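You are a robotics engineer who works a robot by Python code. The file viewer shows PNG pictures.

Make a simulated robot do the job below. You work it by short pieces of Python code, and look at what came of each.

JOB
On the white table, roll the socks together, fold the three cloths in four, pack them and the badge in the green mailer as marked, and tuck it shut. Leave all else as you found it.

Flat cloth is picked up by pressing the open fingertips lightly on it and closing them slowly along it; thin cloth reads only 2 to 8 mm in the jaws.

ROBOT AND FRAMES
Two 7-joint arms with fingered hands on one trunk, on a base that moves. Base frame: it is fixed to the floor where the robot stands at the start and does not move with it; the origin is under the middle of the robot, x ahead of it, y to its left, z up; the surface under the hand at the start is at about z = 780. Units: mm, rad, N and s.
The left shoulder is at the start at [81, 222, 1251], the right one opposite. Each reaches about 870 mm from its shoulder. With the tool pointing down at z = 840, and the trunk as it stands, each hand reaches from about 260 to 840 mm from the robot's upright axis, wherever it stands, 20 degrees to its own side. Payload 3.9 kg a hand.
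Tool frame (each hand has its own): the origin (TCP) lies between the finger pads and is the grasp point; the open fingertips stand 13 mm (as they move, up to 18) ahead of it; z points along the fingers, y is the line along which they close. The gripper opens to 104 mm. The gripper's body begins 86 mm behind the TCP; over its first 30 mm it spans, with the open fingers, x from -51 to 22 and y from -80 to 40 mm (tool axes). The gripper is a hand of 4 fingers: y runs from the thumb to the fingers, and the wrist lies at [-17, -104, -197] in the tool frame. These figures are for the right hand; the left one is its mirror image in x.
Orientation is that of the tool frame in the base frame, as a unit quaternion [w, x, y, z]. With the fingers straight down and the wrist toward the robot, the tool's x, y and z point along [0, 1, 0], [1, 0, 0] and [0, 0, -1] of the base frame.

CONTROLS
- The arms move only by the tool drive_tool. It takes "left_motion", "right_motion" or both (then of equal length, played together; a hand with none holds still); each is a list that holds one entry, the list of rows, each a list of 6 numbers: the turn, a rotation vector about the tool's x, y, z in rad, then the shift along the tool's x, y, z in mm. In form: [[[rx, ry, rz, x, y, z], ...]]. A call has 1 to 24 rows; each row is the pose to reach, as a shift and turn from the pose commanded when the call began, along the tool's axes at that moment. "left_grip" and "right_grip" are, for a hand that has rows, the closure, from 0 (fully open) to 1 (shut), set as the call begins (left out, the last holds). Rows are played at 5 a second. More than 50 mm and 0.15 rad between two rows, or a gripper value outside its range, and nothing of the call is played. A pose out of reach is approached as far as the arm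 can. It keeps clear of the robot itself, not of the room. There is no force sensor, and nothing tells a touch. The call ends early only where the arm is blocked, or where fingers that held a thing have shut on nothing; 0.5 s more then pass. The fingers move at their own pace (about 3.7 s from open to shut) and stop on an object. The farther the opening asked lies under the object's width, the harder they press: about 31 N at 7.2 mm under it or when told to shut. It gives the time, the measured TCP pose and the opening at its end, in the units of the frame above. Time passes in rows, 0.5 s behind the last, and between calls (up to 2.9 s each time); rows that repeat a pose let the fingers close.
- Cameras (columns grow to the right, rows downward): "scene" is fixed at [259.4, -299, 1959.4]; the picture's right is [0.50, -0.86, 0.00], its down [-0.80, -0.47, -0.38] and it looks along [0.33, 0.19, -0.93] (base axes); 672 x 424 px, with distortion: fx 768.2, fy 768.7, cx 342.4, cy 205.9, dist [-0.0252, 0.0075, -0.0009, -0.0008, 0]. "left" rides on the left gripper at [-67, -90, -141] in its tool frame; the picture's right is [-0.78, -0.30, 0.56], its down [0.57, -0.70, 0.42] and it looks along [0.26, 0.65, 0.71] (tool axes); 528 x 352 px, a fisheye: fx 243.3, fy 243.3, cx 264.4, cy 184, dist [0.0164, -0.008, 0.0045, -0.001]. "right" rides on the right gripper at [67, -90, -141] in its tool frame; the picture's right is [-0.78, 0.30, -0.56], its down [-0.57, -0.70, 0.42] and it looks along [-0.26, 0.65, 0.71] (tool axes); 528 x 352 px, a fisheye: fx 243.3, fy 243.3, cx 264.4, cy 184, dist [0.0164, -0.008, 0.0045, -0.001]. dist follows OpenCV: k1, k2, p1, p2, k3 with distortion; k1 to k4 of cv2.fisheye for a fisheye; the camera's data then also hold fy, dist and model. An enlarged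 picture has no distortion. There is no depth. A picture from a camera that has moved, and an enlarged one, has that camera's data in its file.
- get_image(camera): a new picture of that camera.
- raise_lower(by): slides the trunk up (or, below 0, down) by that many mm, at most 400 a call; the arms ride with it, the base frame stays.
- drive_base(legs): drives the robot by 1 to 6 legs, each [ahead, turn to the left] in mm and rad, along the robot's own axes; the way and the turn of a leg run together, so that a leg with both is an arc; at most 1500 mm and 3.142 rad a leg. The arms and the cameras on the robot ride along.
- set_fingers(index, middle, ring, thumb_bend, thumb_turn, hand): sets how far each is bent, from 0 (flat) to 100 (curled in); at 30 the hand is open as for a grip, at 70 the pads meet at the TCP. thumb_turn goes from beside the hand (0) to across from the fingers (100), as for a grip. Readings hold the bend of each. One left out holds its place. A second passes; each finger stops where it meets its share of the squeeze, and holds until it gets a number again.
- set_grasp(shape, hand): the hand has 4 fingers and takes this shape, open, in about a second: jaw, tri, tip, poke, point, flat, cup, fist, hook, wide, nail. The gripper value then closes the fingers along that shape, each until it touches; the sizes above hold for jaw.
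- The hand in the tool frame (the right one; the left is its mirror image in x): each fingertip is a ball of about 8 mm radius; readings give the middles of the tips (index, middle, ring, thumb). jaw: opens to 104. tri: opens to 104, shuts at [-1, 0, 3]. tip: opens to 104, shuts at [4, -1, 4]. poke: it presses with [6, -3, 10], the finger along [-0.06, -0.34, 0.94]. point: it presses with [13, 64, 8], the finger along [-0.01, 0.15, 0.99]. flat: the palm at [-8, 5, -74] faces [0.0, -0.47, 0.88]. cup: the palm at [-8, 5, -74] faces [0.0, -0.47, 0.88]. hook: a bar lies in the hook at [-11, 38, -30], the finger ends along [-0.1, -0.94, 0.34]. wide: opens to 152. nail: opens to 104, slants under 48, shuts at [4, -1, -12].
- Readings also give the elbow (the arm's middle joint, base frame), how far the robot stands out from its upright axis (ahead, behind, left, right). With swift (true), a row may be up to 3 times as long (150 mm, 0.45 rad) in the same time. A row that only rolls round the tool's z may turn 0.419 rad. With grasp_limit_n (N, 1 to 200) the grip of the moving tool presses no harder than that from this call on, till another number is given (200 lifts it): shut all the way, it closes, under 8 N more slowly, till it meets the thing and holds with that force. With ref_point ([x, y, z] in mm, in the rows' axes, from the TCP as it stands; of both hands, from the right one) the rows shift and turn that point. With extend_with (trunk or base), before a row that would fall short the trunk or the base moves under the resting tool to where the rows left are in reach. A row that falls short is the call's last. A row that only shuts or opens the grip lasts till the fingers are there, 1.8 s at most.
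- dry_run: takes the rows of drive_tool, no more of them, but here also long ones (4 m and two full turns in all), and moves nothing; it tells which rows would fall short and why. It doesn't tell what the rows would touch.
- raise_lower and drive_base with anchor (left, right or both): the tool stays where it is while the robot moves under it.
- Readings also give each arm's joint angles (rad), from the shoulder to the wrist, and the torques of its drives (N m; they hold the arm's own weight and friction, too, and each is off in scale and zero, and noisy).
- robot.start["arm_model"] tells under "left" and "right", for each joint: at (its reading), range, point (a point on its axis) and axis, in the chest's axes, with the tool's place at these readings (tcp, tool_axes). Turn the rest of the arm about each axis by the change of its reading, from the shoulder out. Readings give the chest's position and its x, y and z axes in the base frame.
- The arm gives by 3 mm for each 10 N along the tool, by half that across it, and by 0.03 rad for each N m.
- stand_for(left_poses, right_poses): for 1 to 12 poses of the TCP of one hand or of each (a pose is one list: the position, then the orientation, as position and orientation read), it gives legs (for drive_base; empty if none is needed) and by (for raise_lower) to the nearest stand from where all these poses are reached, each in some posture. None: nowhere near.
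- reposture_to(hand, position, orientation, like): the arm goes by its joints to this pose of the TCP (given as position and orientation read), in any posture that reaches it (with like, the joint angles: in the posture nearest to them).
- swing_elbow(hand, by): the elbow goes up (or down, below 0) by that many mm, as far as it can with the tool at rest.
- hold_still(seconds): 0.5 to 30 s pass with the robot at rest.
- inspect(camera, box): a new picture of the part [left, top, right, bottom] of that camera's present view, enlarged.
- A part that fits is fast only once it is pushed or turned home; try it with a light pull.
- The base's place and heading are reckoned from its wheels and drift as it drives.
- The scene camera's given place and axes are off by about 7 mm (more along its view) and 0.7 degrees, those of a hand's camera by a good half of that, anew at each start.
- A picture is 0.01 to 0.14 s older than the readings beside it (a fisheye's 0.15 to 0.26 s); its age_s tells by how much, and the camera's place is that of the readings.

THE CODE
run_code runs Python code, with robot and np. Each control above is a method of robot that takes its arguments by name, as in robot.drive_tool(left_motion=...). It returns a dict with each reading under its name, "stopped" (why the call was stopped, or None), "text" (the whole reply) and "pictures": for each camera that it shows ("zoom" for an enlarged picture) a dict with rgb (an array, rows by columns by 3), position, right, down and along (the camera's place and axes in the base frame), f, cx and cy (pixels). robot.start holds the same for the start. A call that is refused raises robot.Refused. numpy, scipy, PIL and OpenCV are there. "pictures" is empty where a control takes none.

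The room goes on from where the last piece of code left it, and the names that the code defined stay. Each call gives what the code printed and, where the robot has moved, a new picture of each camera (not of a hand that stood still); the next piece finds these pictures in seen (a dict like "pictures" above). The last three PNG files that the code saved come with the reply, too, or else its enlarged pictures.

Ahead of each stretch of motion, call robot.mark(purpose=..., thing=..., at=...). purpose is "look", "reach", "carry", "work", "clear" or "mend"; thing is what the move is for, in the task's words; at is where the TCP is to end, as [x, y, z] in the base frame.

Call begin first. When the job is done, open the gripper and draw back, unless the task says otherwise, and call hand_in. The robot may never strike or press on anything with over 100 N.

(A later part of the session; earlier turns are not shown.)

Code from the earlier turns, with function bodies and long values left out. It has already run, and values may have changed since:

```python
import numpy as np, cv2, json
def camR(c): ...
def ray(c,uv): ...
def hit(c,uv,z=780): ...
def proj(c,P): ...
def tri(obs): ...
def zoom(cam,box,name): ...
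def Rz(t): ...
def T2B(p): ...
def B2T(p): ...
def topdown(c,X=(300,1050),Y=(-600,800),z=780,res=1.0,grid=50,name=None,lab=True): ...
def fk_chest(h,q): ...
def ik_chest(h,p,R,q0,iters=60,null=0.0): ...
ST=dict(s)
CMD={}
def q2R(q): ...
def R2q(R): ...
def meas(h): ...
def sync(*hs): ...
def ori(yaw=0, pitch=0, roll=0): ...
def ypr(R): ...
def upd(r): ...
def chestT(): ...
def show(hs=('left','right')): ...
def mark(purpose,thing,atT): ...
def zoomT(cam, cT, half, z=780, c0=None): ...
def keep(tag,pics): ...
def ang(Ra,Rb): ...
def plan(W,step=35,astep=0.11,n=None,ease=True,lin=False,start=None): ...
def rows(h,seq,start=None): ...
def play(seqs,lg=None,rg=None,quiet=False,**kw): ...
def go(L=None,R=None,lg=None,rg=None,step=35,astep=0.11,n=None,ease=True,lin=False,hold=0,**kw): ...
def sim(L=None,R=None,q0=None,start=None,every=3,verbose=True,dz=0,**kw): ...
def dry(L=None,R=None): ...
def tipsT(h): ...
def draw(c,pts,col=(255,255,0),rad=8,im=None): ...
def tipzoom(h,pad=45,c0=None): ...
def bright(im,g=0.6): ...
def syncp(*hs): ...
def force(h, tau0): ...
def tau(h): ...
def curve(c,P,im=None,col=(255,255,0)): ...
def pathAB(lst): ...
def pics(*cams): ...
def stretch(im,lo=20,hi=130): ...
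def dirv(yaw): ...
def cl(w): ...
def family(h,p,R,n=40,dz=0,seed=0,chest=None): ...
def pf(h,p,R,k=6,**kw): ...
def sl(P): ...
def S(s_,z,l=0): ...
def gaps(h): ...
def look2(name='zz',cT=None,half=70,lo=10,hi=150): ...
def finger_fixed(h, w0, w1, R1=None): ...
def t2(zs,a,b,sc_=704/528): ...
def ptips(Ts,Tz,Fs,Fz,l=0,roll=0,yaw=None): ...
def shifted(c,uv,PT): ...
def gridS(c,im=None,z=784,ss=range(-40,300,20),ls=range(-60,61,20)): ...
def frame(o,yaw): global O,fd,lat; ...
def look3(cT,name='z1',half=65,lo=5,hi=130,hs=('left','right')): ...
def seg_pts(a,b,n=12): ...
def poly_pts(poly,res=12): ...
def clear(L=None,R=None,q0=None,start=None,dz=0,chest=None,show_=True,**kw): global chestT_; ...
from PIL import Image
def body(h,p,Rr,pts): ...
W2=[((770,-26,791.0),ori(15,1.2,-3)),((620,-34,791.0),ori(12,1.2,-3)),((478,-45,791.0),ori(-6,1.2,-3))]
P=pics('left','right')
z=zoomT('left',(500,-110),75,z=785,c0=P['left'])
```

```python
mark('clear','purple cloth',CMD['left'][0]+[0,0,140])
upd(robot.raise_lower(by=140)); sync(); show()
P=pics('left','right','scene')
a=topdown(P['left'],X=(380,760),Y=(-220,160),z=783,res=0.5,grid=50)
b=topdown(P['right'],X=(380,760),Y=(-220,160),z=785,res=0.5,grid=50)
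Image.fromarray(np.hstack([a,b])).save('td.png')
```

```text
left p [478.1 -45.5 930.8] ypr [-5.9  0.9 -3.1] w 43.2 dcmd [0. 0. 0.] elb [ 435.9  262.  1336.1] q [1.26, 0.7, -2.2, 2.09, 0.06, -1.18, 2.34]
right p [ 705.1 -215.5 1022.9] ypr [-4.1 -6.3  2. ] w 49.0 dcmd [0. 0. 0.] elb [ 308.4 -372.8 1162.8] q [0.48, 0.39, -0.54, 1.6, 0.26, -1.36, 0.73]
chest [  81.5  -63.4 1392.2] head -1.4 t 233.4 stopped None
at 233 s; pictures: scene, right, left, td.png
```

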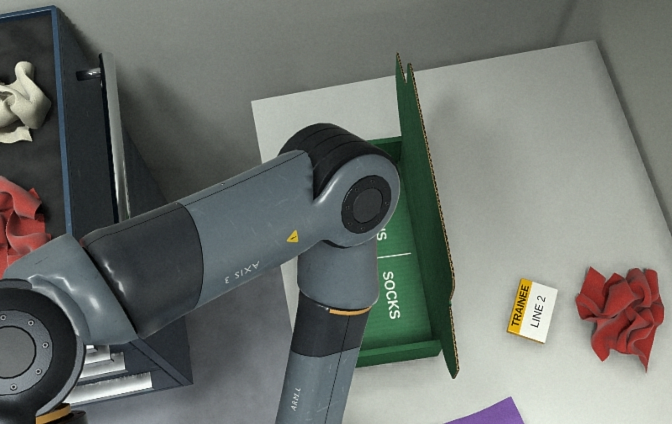

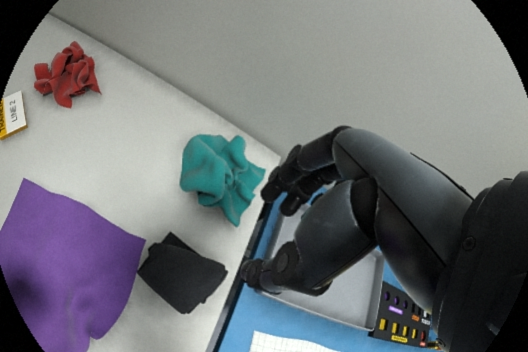

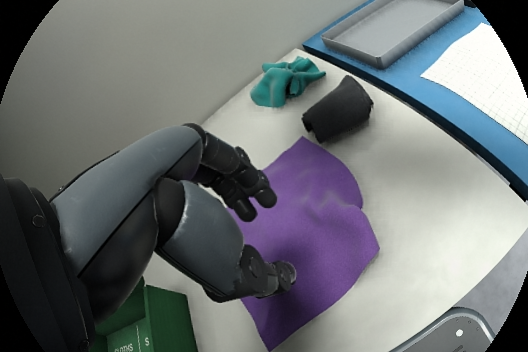

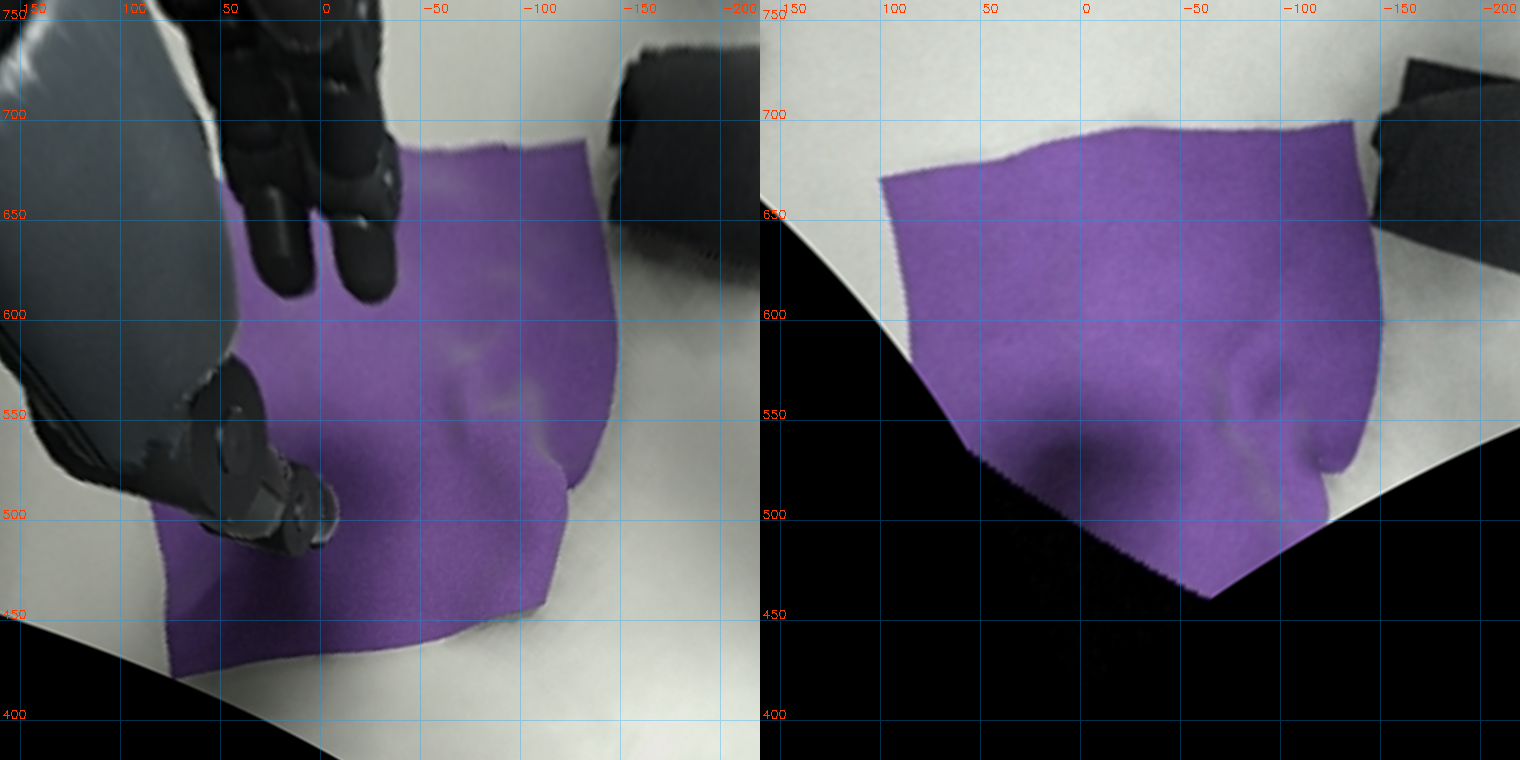

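```python
frame((432,58),-12); pL,RL=ptips(0,787.3,42,788.3,roll=-3)
frame((478,-100),22); pR,RR=ptips(0,789.5,42,790.5,roll=3)
Ls=[(pL+[2,-8,70],RL),(pL+[0,0,28],RL)]; Rs=[(pR+[40,-45,110],ori(15,0,3)),(pR+[0,0,30],RR)]
clear(L=Ls,R=Rs)
mark('reach','purple cloth',pL)
go(L=Ls,R=Rs,lg=cl(27),rg=cl(27),step=40)
P=pics('left','right')
zl=zoomT('left',(450,45),60,z=783,c0=P['left']); zr=zoomT('right',(490,-90),60,z=785,c0=P['right'])
a=topdown(zl,X=(400,540),Y=(-30,110),z=783,res=0.2,grid=20)
b=topdown(zr,X=(430,570),Y=(-160,-20),z=785,res=0.2,grid=20)
Image.fromarray(np.hstack([a,b])).save('td.png'); print(tipsT('left'),tipsT('right'))
```

```text
left n 11 ikerr 0.3 margin 0.2 (3, 7) {'lid': (78, 'fing', 5), 'walls': (89, 'palm', 10), 'cab': (296, 'fore2', 10)} q [1.04, 0.78, -2.36, 1.78, -0.4, -0.94, 2.52] elb [ 396.6  304.2 1289.5]
right n 11 ikerr 0.0 margin 0.62 (4, 4) {'lid': (210, 'fing', 10), 'walls': (258, 'fing', 10), 'cab': (483, 'cam', 10)} q [-0.04, 0.36, -0.92, 1.61, -0.21, -0.71, 0.73] elb [ 148.2 -368.2 1112.9]
arms (36, 'cam', 'cam', 10)
left p [453.1  53.7 820.2] ypr [-12.    1.2  -2.6] w 26.0 dcmd [ 0.6 -0.2  0.9] elb [ 355.5  337.1 1266. ] q [0.84, 0.89, -2.12, 1.79, -0.43, -0.89, 2.29]
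right p [496.8 -92.1 823.8] ypr [22.2  1.4  2.9] w 25.3 dcmd [-0.7  0.2  0.3] elb [ 148.2 -368.6 1112.9] q [-0.04, 0.36, -0.92, 1.62, -0.21, -0.71, 0.72]
chest [  81.4  -63.6 1391.8] head -1.4 t 236.0 stopped None
[[470.5  40.3 816.9]
 [476.3  60.4 816.1]
 [480.6  79.5 819.6]
 [431.8  58.6 816.9]] [[ 512.8  -76.3  820.6]
 [ 520.5  -94.4  819.7]
 [ 527.9 -112.6  822.4]
 [ 476.9 -100.7  819.9]]
at 236 s; pictures: scene, right, left, td.png
```

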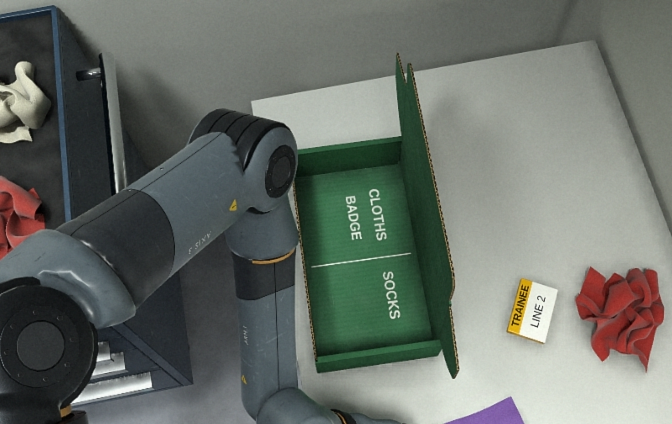

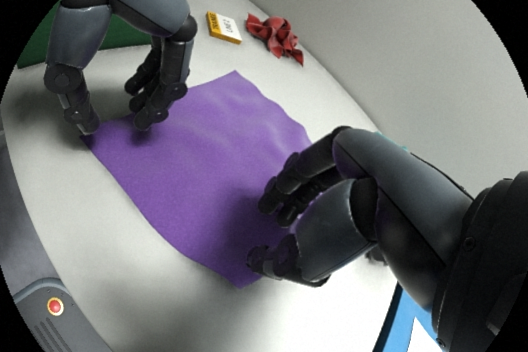

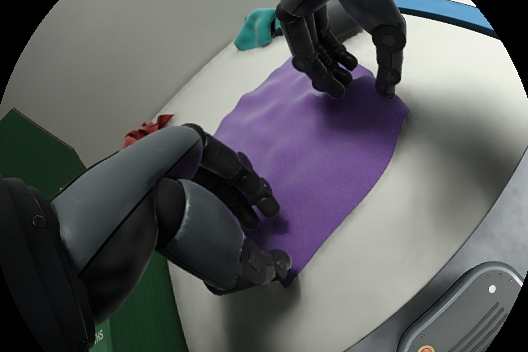

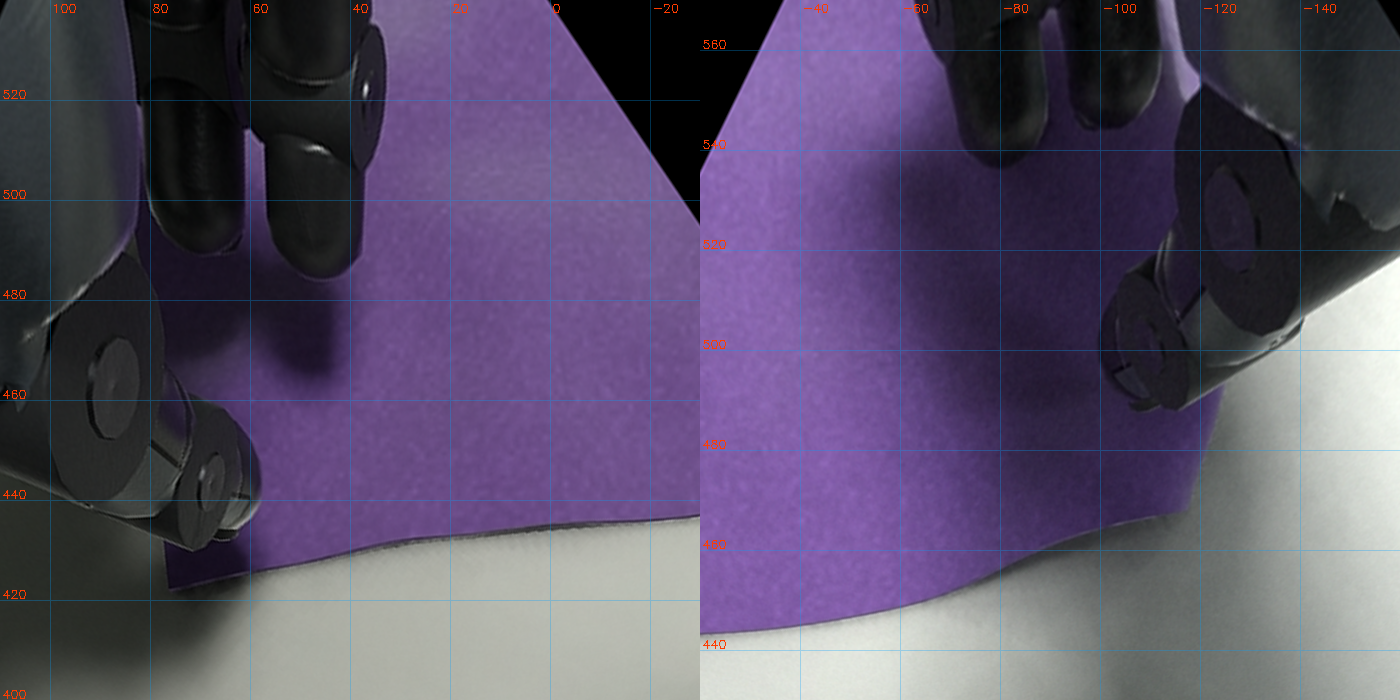

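```python
zl=zoomT('left',(475,-95),40,z=785,c0=P['left']); zr=zoomT('right',(475,-95),35,z=785,c0=P['right'])
Image.fromarray(np.hstack([bright(zl['rgb'],0.6),bright(zr['rgb'],0.6)])).resize((1600,800),Image.LANCZOS).save('z1.png')
```

```text
at 236 s; pictures: z1.png
```

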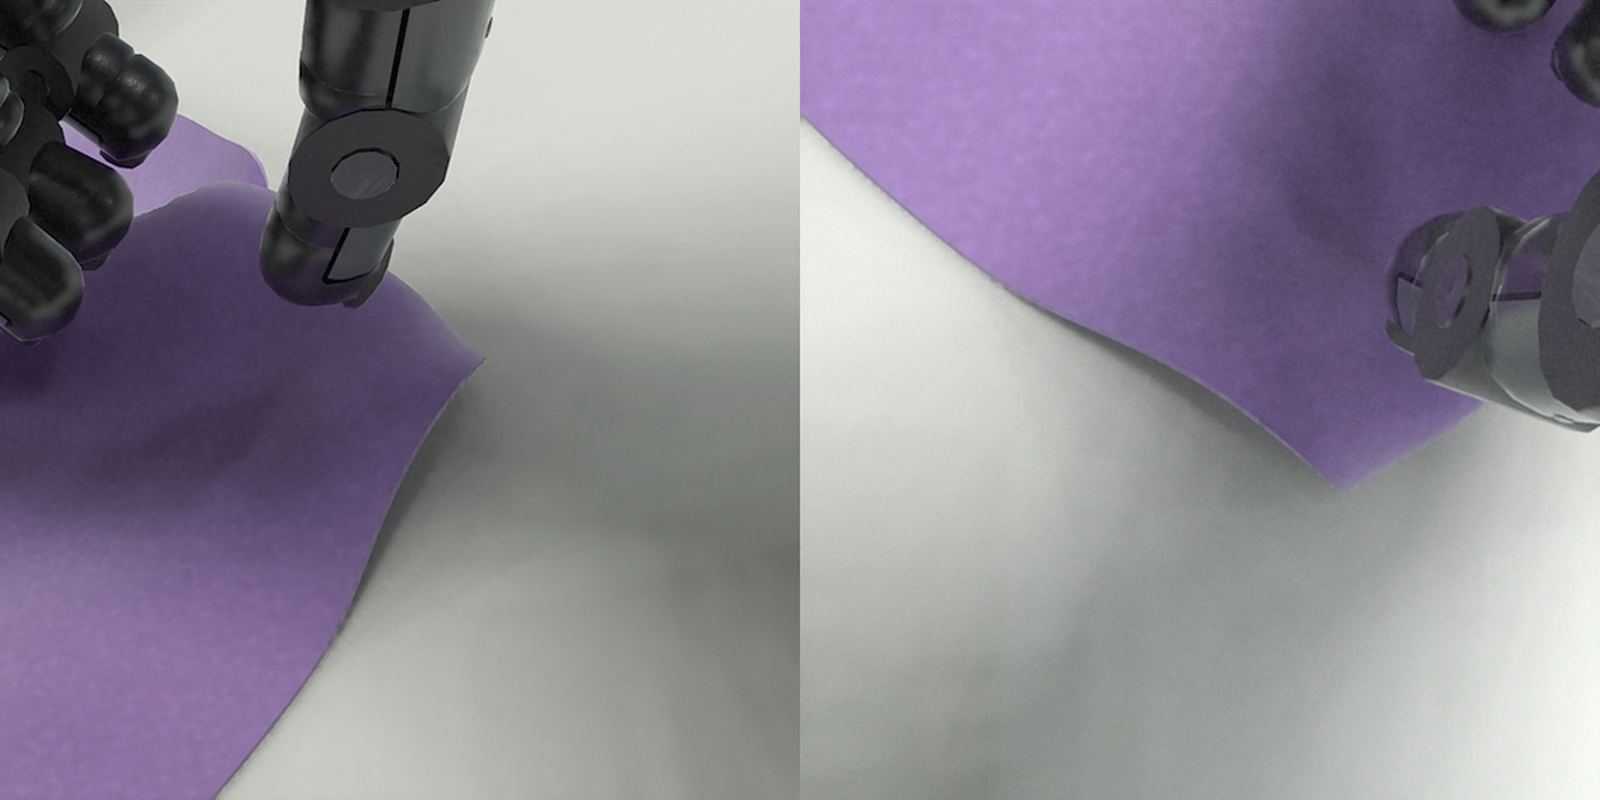

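```python
frame((433,59),-12); pL,RL=ptips(0,787.8,42,788.8,roll=-3)
frame((459,-66),50); pR,RR=ptips(0,789.5,42,790.5,roll=3)
Ls=[(pL+[0,0,20],RL),(pL+[0,0,8],RL),(pL,RL)]; Rs=[(pR+[5,-14,24],ori(42,1,3)),(pR+[0,0,8],RR),(pR,RR)]
clear(L=Ls,R=Rs,step=12)
mark('reach','purple cloth',pR)
go(L=Ls,R=Rs,step=12,hold=1)
print(tipsT('left'),tipsT('right'))
```

```text
left n 7 ikerr 0.1 margin 0.45 (3, 0) {'lid': (89, 'fing', 0), 'walls': (76, 'wrist', 6), 'cab': (255, 'fore1', 6)} q [0.79, 0.83, -2.11, 1.67, -0.47, -0.85, 2.35] elb [ 351.5  327.3 1248. ]
right n 7 ikerr 0.1 margin 0.78 (2, 0) {'lid': (179, 'fing', 4), 'walls': (205, 'fing', 5), 'cab': (478, 'cam', 4)} q [0.21, 0.47, -1.19, 1.53, 0.19, -0.52, 0.38] elb [ 218.7 -394.  1130.3]
arms (32, 'fing', 'fing', 5)
left p [453.8  54.8 793.7] ypr [-12.    1.3  -2.6] w 26.0 dcmd [ 0.3 -0.   1.9] elb [ 350.1  328.1 1248. ] q [0.79, 0.83, -2.1, 1.67, -0.46, -0.86, 2.32]
right p [471.9 -50.5 794.4] ypr [50.   1.5  2.6] w 25.5 dcmd [-0.7 -0.4  0.9] elb [ 216.2 -393.9 1130. ] q [0.2, 0.47, -1.19, 1.53, 0.18, -0.52, 0.38]
chest [  80.3  -63.2 1392.1] head -1.4 t 237.9 stopped None
[[471.3  41.4 790.5]
 [477.   61.5 789.7]
 [481.3  80.6 793.1]
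 [432.5  59.7 790.4]] [[478.7 -29.  791.2]
 [494.  -41.5 790.4]
 [509.  -54.1 793.2]
 [458.4 -67.4 790.5]]
at 238 s; pictures: scene, right, left
```

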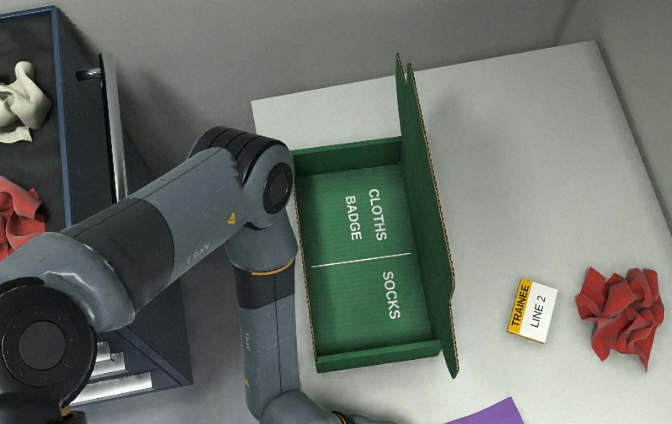

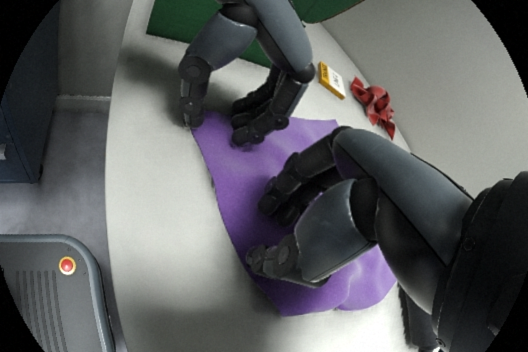

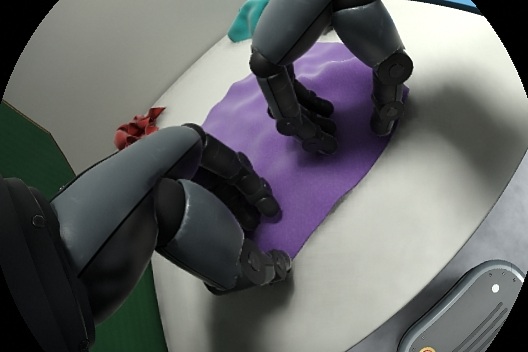

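```python
go(L=[(pL,RL)],R=[(pR-[0,0,1.2],RR)],n=1,hold=5,lg=1.0,rg=1.0,grasp_limit_n=14)
print(gaps('left'),gaps('right'))
zs=look3((465,0,795),'z0',half=70,lo=0,hi=200)
mark('work','purple cloth',pR+[8,0,75])
go(L=[(pL+[0,0,8],RL),(pL+[0,0,40],RL)],R=[(pR+[0,0,14],RR),(pR+[8,0,75],RR)],step=22)
print(gaps('left'),gaps('right'))
zs=look3((470,-50,830),'z1',half=90,lo=0,hi=220)
```

```text
left p [454.4  53.8 794.7] ypr [-12.    1.6  -2.7] w 0.0 dcmd [ 0.9 -1.   2.9] elb [ 350.1  328.1 1248. ] q [0.79, 0.83, -2.1, 1.68, -0.46, -0.86, 2.32]
right p [472.6 -48.5 794.6] ypr [50.   1.7  2.7] w 0.0 dcmd [0.  1.6 2.3] elb [ 216.2 -392.6 1129.1] q [0.2, 0.47, -1.19, 1.53, 0.18, -0.52, 0.38]
chest [  80.3  -63.2 1392. ] head -1.4 t 239.6 stopped None
[-2.5  0.  12.7] [-3.6 -2.9 13.9]
left p [454.   55.6 832.5] ypr [-12.    1.3  -2.6] w 0.0 dcmd [0.5 0.8 0.7] elb [ 357.5  342.3 1275. ] q [0.86, 0.92, -2.13, 1.84, -0.42, -0.9, 2.28]
right p [480.3 -49.7 869.5] ypr [49.9  1.6  2.7] w 0.0 dcmd [-0.2  0.4  1. ] elb [ 226.4 -421.6 1146. ] q [0.24, 0.58, -1.16, 1.8, 0.24, -0.71, 0.4]
chest [  81.1  -63.4 1392.1] head -1.4 t 241.2 stopped None
[-4.6 -1.2 12.6] [-3.3 -2.4 15.1]
at 241 s; pictures: scene, right, left, z0.png, z1.png
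```

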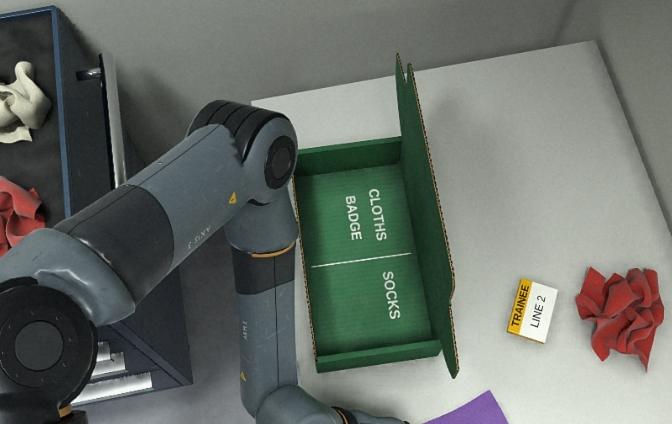

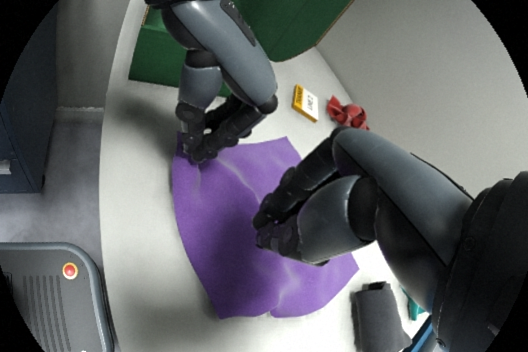

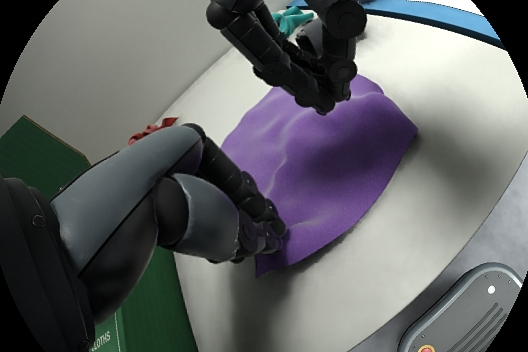

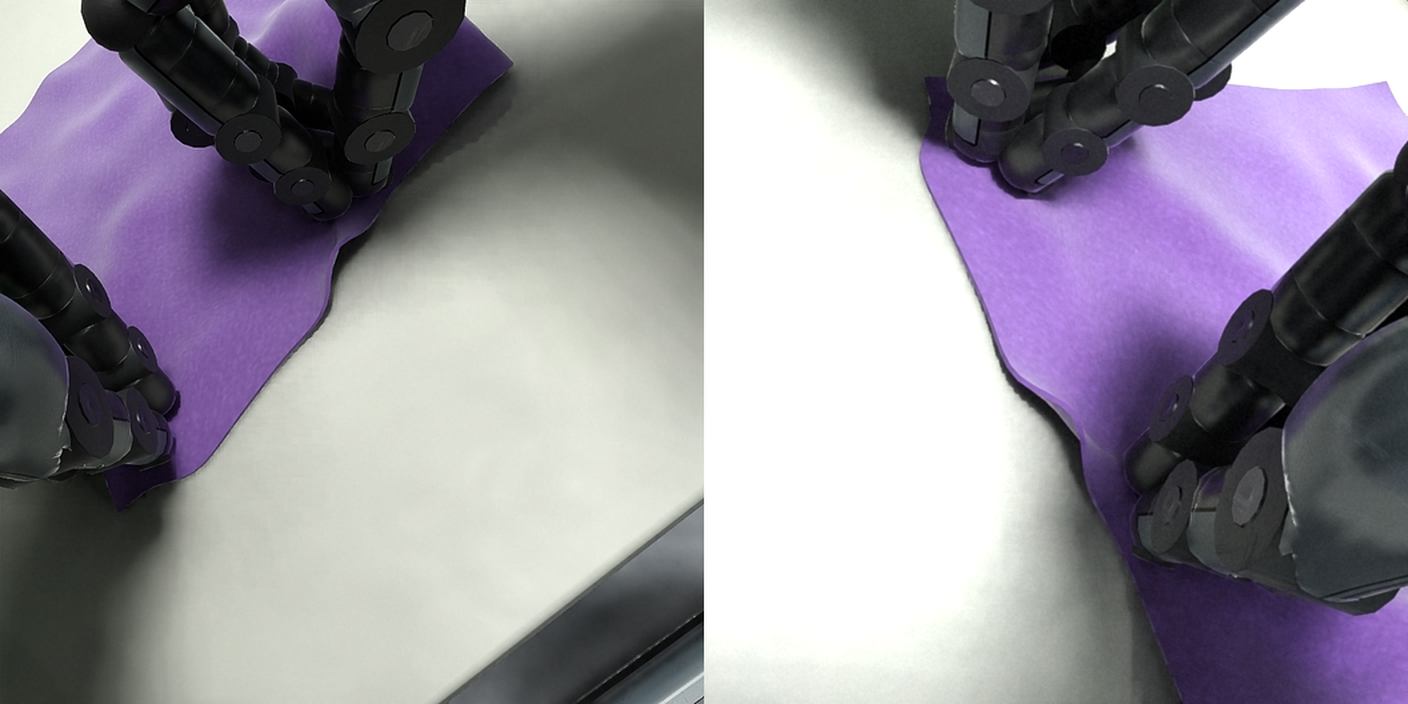

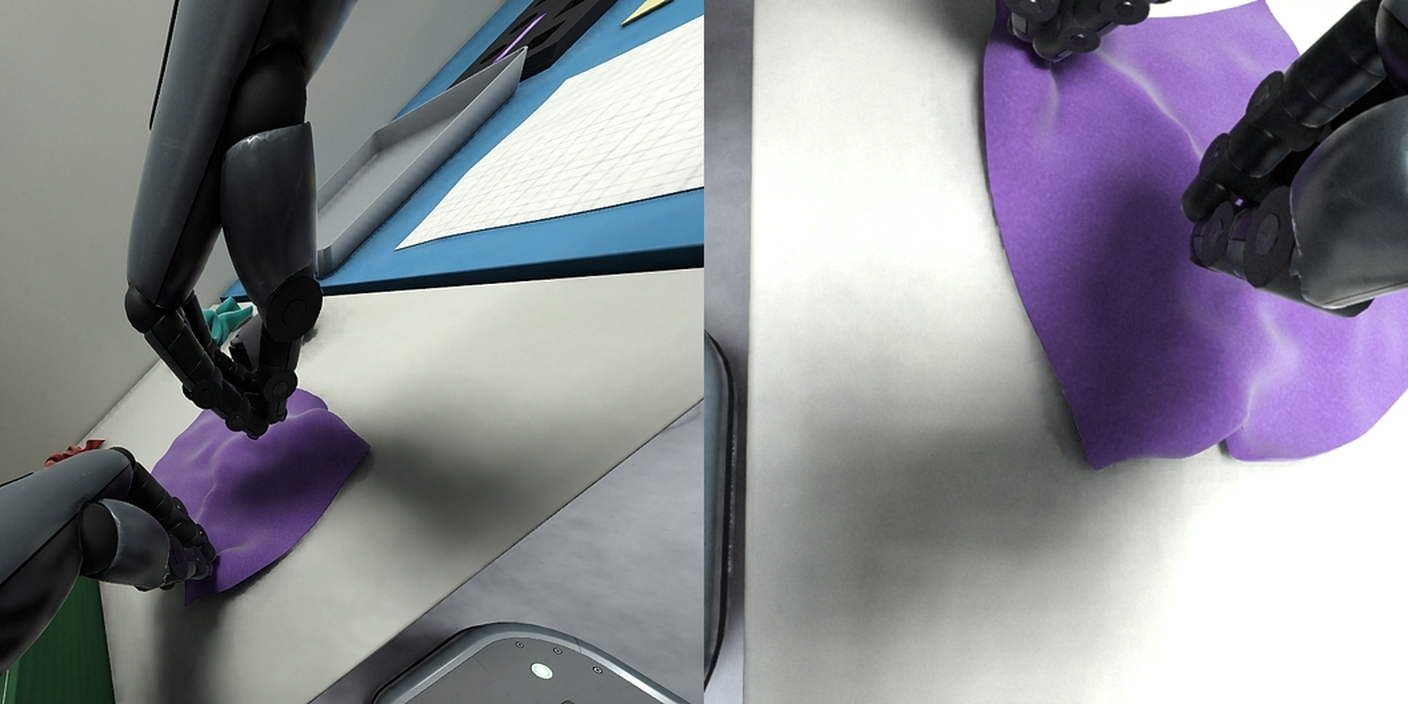

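```python
pl=meas('left')[0]
zs=look3(pl+[0,0,-8],'z1',half=30,lo=0,hi=130)
P=pics('left','right')
a=topdown(P['left'],X=(380,720),Y=(-190,130),z=783,res=0.45,grid=20)
b=topdown(P['right'],X=(380,720),Y=(-190,130),z=785,res=0.45,grid=20)
Image.fromarray(np.hstack([a,b])).save('td.png')
print(ST['left_fingertips'],ST['right_fingertips'],ST['left_bend'],ST['right_bend'])
```

```text
[[-7.3, 2.9, 3.0], [11.4, 5.8, 4.5], [29.1, 0.0, 0.1], [1.1, -4.8, 3.5]] [[6.2, 5.4, 3.7], [-11.5, 3.1, 3.9], [-30.0, 4.6, -0.3], [-0.7, -5.2, 3.1]] [70.0, 70.0, 72.0, 70.0, 100.0] [70.0, 71.0, 71.0, 70.0, 100.0]
at 241 s; pictures: z1.png, td.png
```

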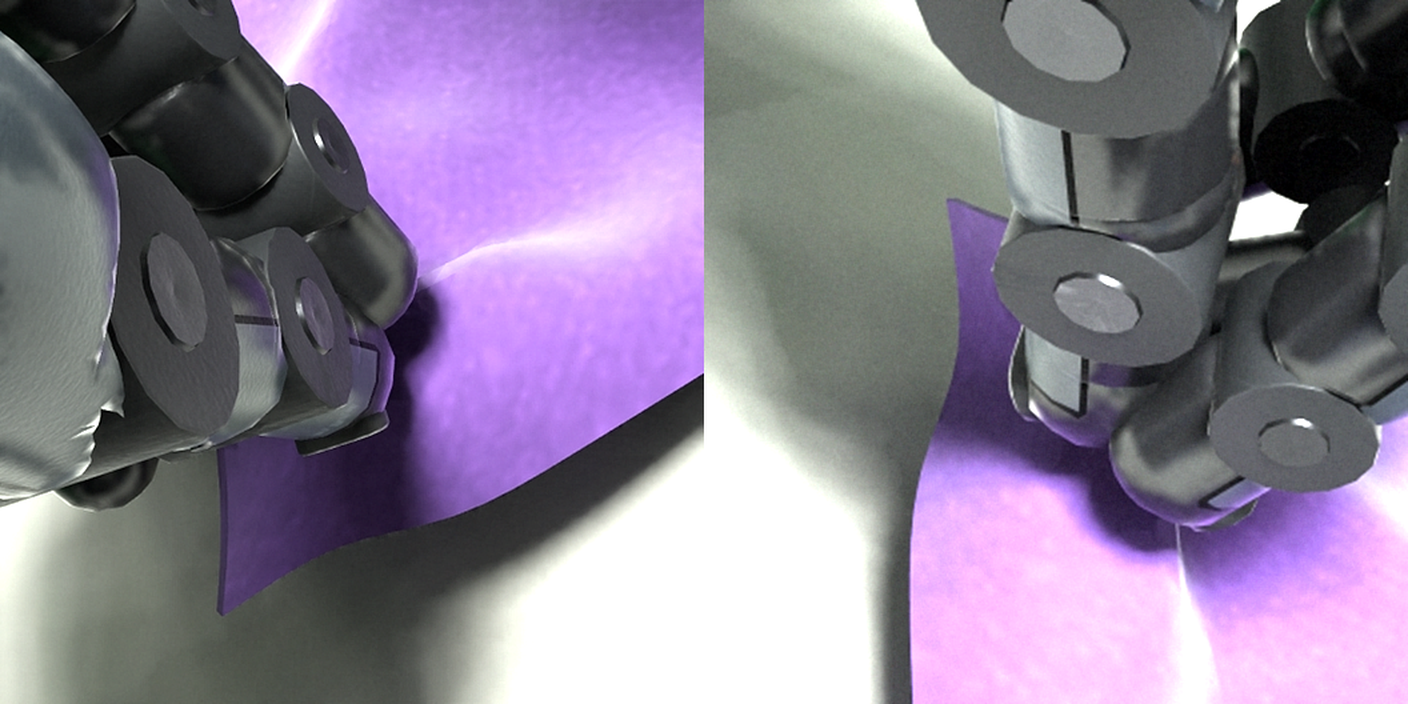

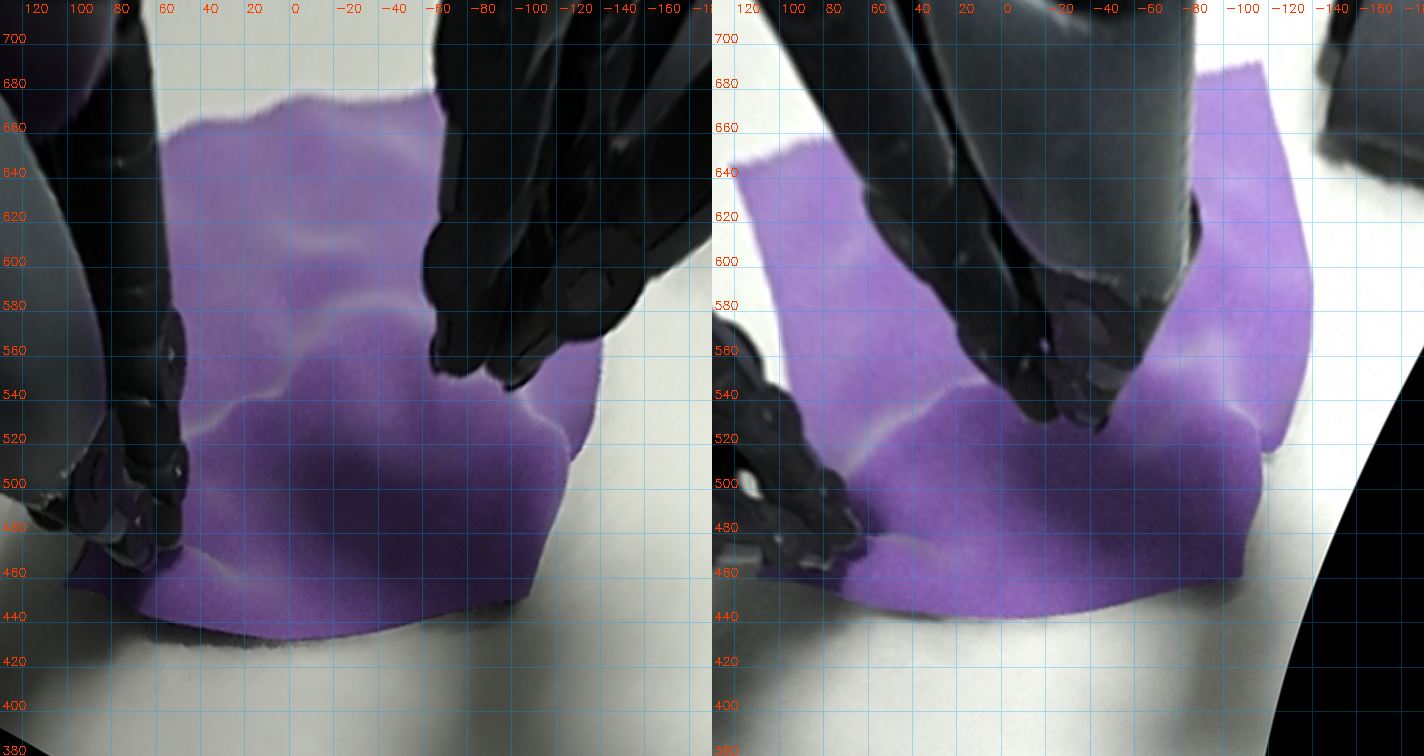

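```python
frame((457,-66),48); pR,RR=ptips(0,788.3,60,789.3,roll=3)
Rs=[(pR+[0,0,30],RR),(pR+[0,0,9],RR),(pR,RR)]
clear(R=Rs,step=14)
mark('mend','purple cloth',pR)
go(R=Rs,rg=cl(45),step=11,hold=1)
print(tipsT('right'))
go(R=[(pR,RR)],n=1,hold=7,rg=1.0,grasp_limit_n=14)
print(gaps('right'),ST['right_fingertips'])
go(R=[(pR+[0,0,12],RR),(pR+[4,-6,70],RR)],step=22)
print(gaps('left'),gaps('right'))
zs=look3((470,-60,830),'z1',half=80,lo=0,hi=220)
```

```text
right n 7 ikerr 0.1 margin 0.74 (4, 0) {'lid': (154, 'fing', 0), 'walls': (199, 'fing', 5), 'cab': (474, 'cam', 6)} q [0.2, 0.43, -1.18, 1.5, 0.16, -0.54, 0.41] elb [ 216.8 -383.5 1126.4]
arms (27, 'fing', 'fing', 3)
right p [477.4 -43.5 793.7] ypr [48.3  1.1  3.1] w 44.1 dcmd [0.2 0.4 1.4] elb [ 217.1 -384.1 1126.8] q [0.2, 0.44, -1.17, 1.51, 0.17, -0.54, 0.39]
chest [  80.8  -63.5 1392.2] head -1.4 t 243.4 stopped None
[[490.7 -14.8 790.5]
 [504.6 -27.7 789.6]
 [521.7 -42.2 793.1]
 [456.4 -66.1 789.8]]
right p [477.6 -42.6 794.2] ypr [48.4  1.2  3.2] w 0.0 dcmd [0.4 1.3 1.9] elb [ 217.1 -384.1 1126.8] q [0.2, 0.44, -1.17, 1.51, 0.17, -0.54, 0.39]
chest [  80.9  -63.2 1392.1] head -1.4 t 247.2 stopped None
[-0.2  3.7 16.1] [[7.4, 1.2, 4.2], [-10.5, 3.6, 3.9], [-29.1, -0.1, 1.3], [0.3, -12.9, 3.3]]
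right p [480.7 -49.1 863.2] ypr [48.3  1.3  3.1] w 0.0 dcmd [-0.4  0.8  0.9] elb [ 224.  -416.9 1142.9] q [0.23, 0.56, -1.16, 1.78, 0.22, -0.71, 0.43]
chest [  81.3  -63.3 1392.2] head -1.4 t 248.8 stopped None
[-5.4 -1.5 12.5] [-0.2  3.6 16.1]
at 249 s; pictures: scene, right, z1.png
```

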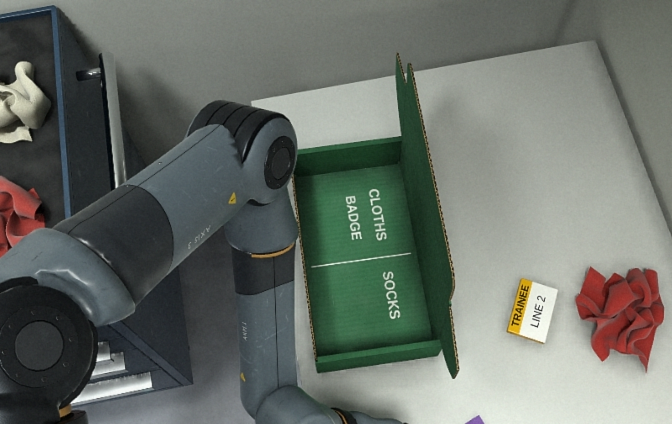

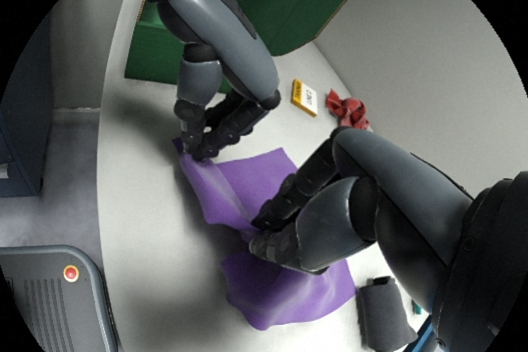

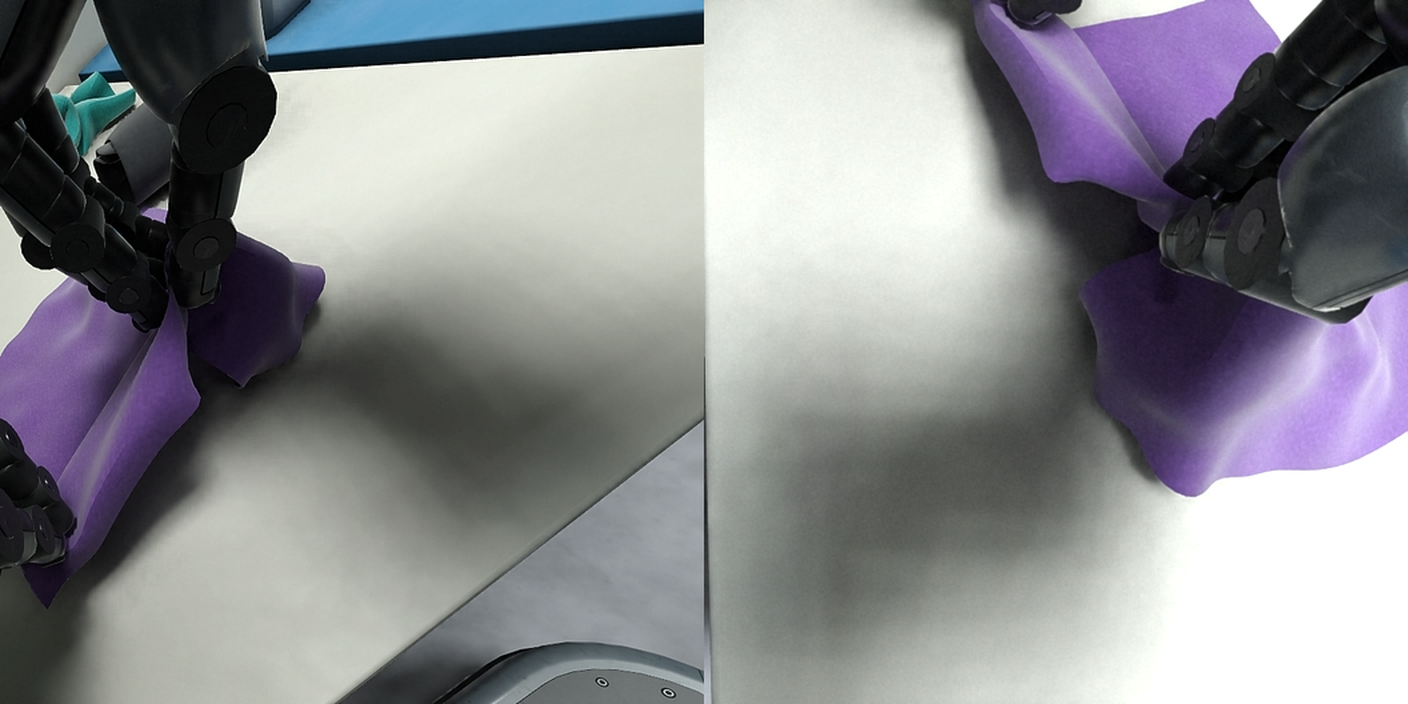

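```python
Ls=[((452,15,880),ori(-18,1,-3))]; Rs=[((462,-98,915),ori(45,1,3))]
clear(L=Ls,R=Rs)
mark('work','purple cloth',Rs[0][0])
go(L=Ls,R=Rs,step=22)
print(gaps('left'),gaps('right'))
zs=look3((470,-110,830),'z1',half=90,lo=0,hi=220)
```

```text
left n 4 ikerr 0.2 margin 0.43 (3, 3) {'lid': (86, 'fing', 0), 'walls': (102, 'palm', 0), 'cab': (279, 'fore1', 0)} q [0.97, 0.92, -2.14, 1.99, -0.32, -0.93, 2.14] elb [ 375.3  336.9 1298. ]
right n 4 ikerr 0.2 margin 0.46 (4, 3) {'lid': (161, 'fing', 0), 'walls': (221, 'fing', 0), 'cab': (487, 'cam', 0)} q [0.14, 0.75, -1.09, 2.06, 0.22, -0.8, 0.48] elb [ 196.6 -466.6 1168.4]
arms (40, 'fing', 'fing', 0)
left p [452.3  11.7 881.8] ypr [-18.    1.2  -3.2] w 0.0 dcmd [ 0.3 -3.3  1.8] elb [ 376.1  336.4 1297. ] q [0.98, 0.92, -2.13, 2.0, -0.32, -0.94, 2.14]
right p [460.9 -95.8 915. ] ypr [45.   1.2  3. ] w 0.0 dcmd [-1.1  2.2  0. ] elb [ 195.9 -465.5 1166. ] q [0.14, 0.75, -1.09, 2.06, 0.21, -0.8, 0.48]
chest [  81.2  -63.2 1391. ] head -1.4 t 250.4 stopped None
[-5.4 -1.5 12.5] [ 1.4  3.1 15.7]
at 250 s; pictures: scene, right, left, z1.png
```

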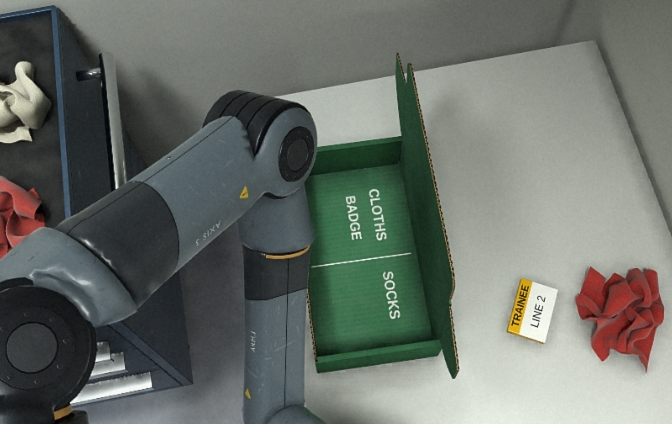

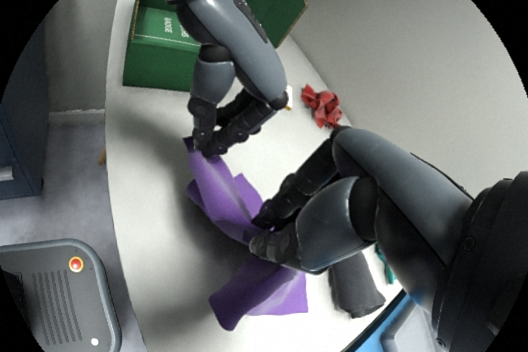

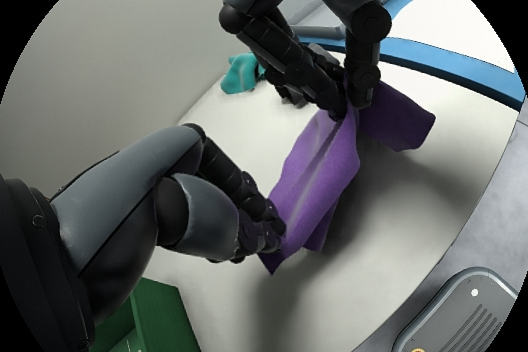

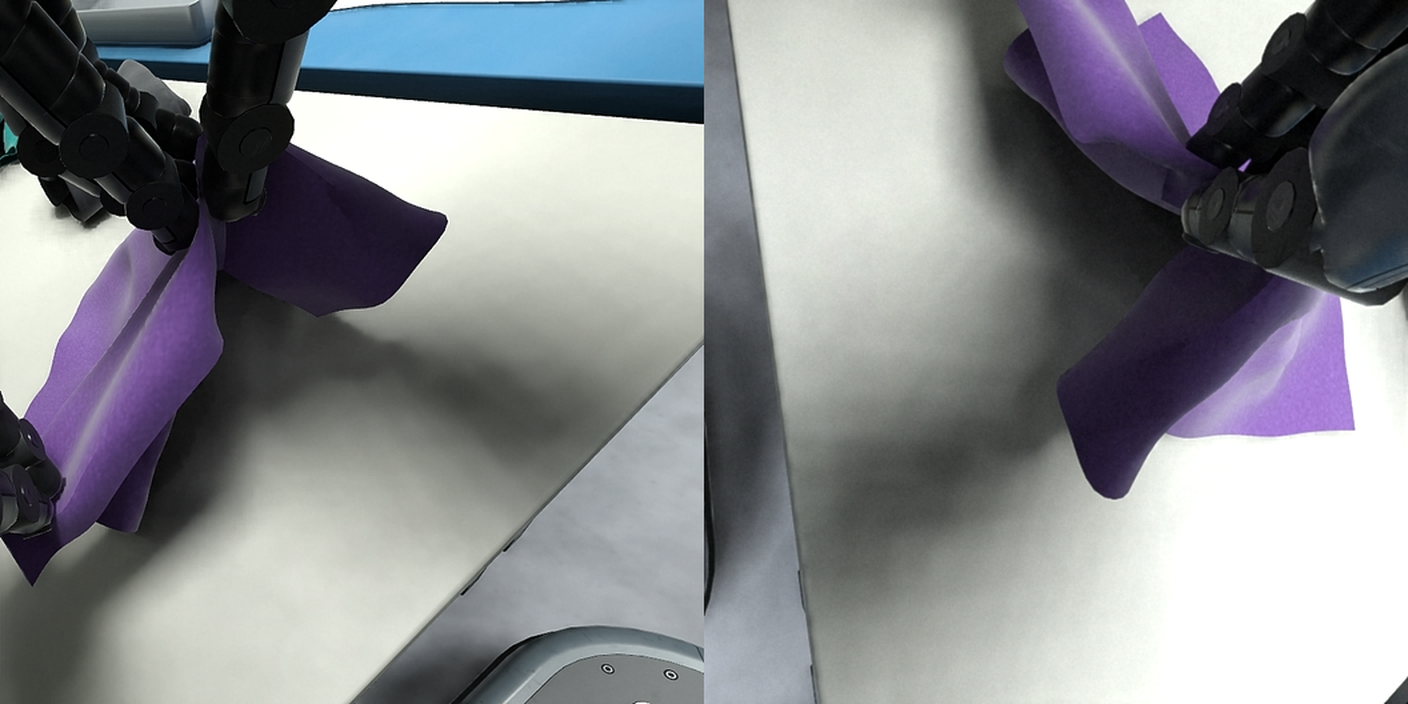

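```python
print(t2(zs,(445,215),(1115,497)),t2(zs,(385,300),(1060,385)))
Ls=[((452,-8,858),ori(-18,1,-3)),((436,28,818),ori(-18,1,-3)),((420,56,800),ori(-16,1,-3))]
Rs=[((461,-110,868),ori(45,1,3)),((446,-74,822),ori(47,1,3)),((434,-45,799),ori(48,1,3))]
clear(L=Ls,R=Rs)
mark('work','purple cloth',Rs[-1][0])
go(L=Ls,R=Rs,step=20)
P=pics('left','right')
zs=look3((460,-110,790),'z1',half=80,lo=0,hi=220)
```

```text
(array([ 426.9, -163.9,  848.6]), [6.6, 6.6]) (array([ 425.6, -131.8,  837. ]), [5.7, 5.7])
left n 6 ikerr 0.0 margin 0.41 (3, 5) {'lid': (111, 'fing', 0), 'walls': (80, 'palm', 5), 'cab': (242, 'fore1', 5)} q [0.79, 0.87, -2.15, 1.75, -0.54, -0.87, 2.33] elb [ 345.9  338.1 1252.9]
right n 6 ikerr 0.0 margin 0.5 (4, 0) {'lid': (193, 'fing', 5), 'walls': (200, 'fing', 5), 'cab': (452, 'cam', 5)} q [0.09, 0.47, -1.17, 1.62, 0.04, -0.58, 0.44] elb [ 181.3 -395.5 1123.3]
arms (26, 'fing', 'fing', 4)
left p [420.4  56.3 800.5] ypr [-16.    1.3  -2.8] w 0.0 dcmd [0.4 0.3 0.5] elb [ 345.6  337.9 1253.1] q [0.78, 0.87, -2.15, 1.74, -0.54, -0.88, 2.32]
right p [434.1 -45.  799.3] ypr [48.2  1.2  3. ] w 0.0 dcmd [0.1 0.  0.3] elb [ 179.5 -395.  1124.2] q [0.08, 0.47, -1.17, 1.61, 0.04, -0.57, 0.43]
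chest [  81.3  -63.4 1392.7] head -1.4 t 252.8 stopped None
at 253 s; pictures: scene, right, left, z1.png
```

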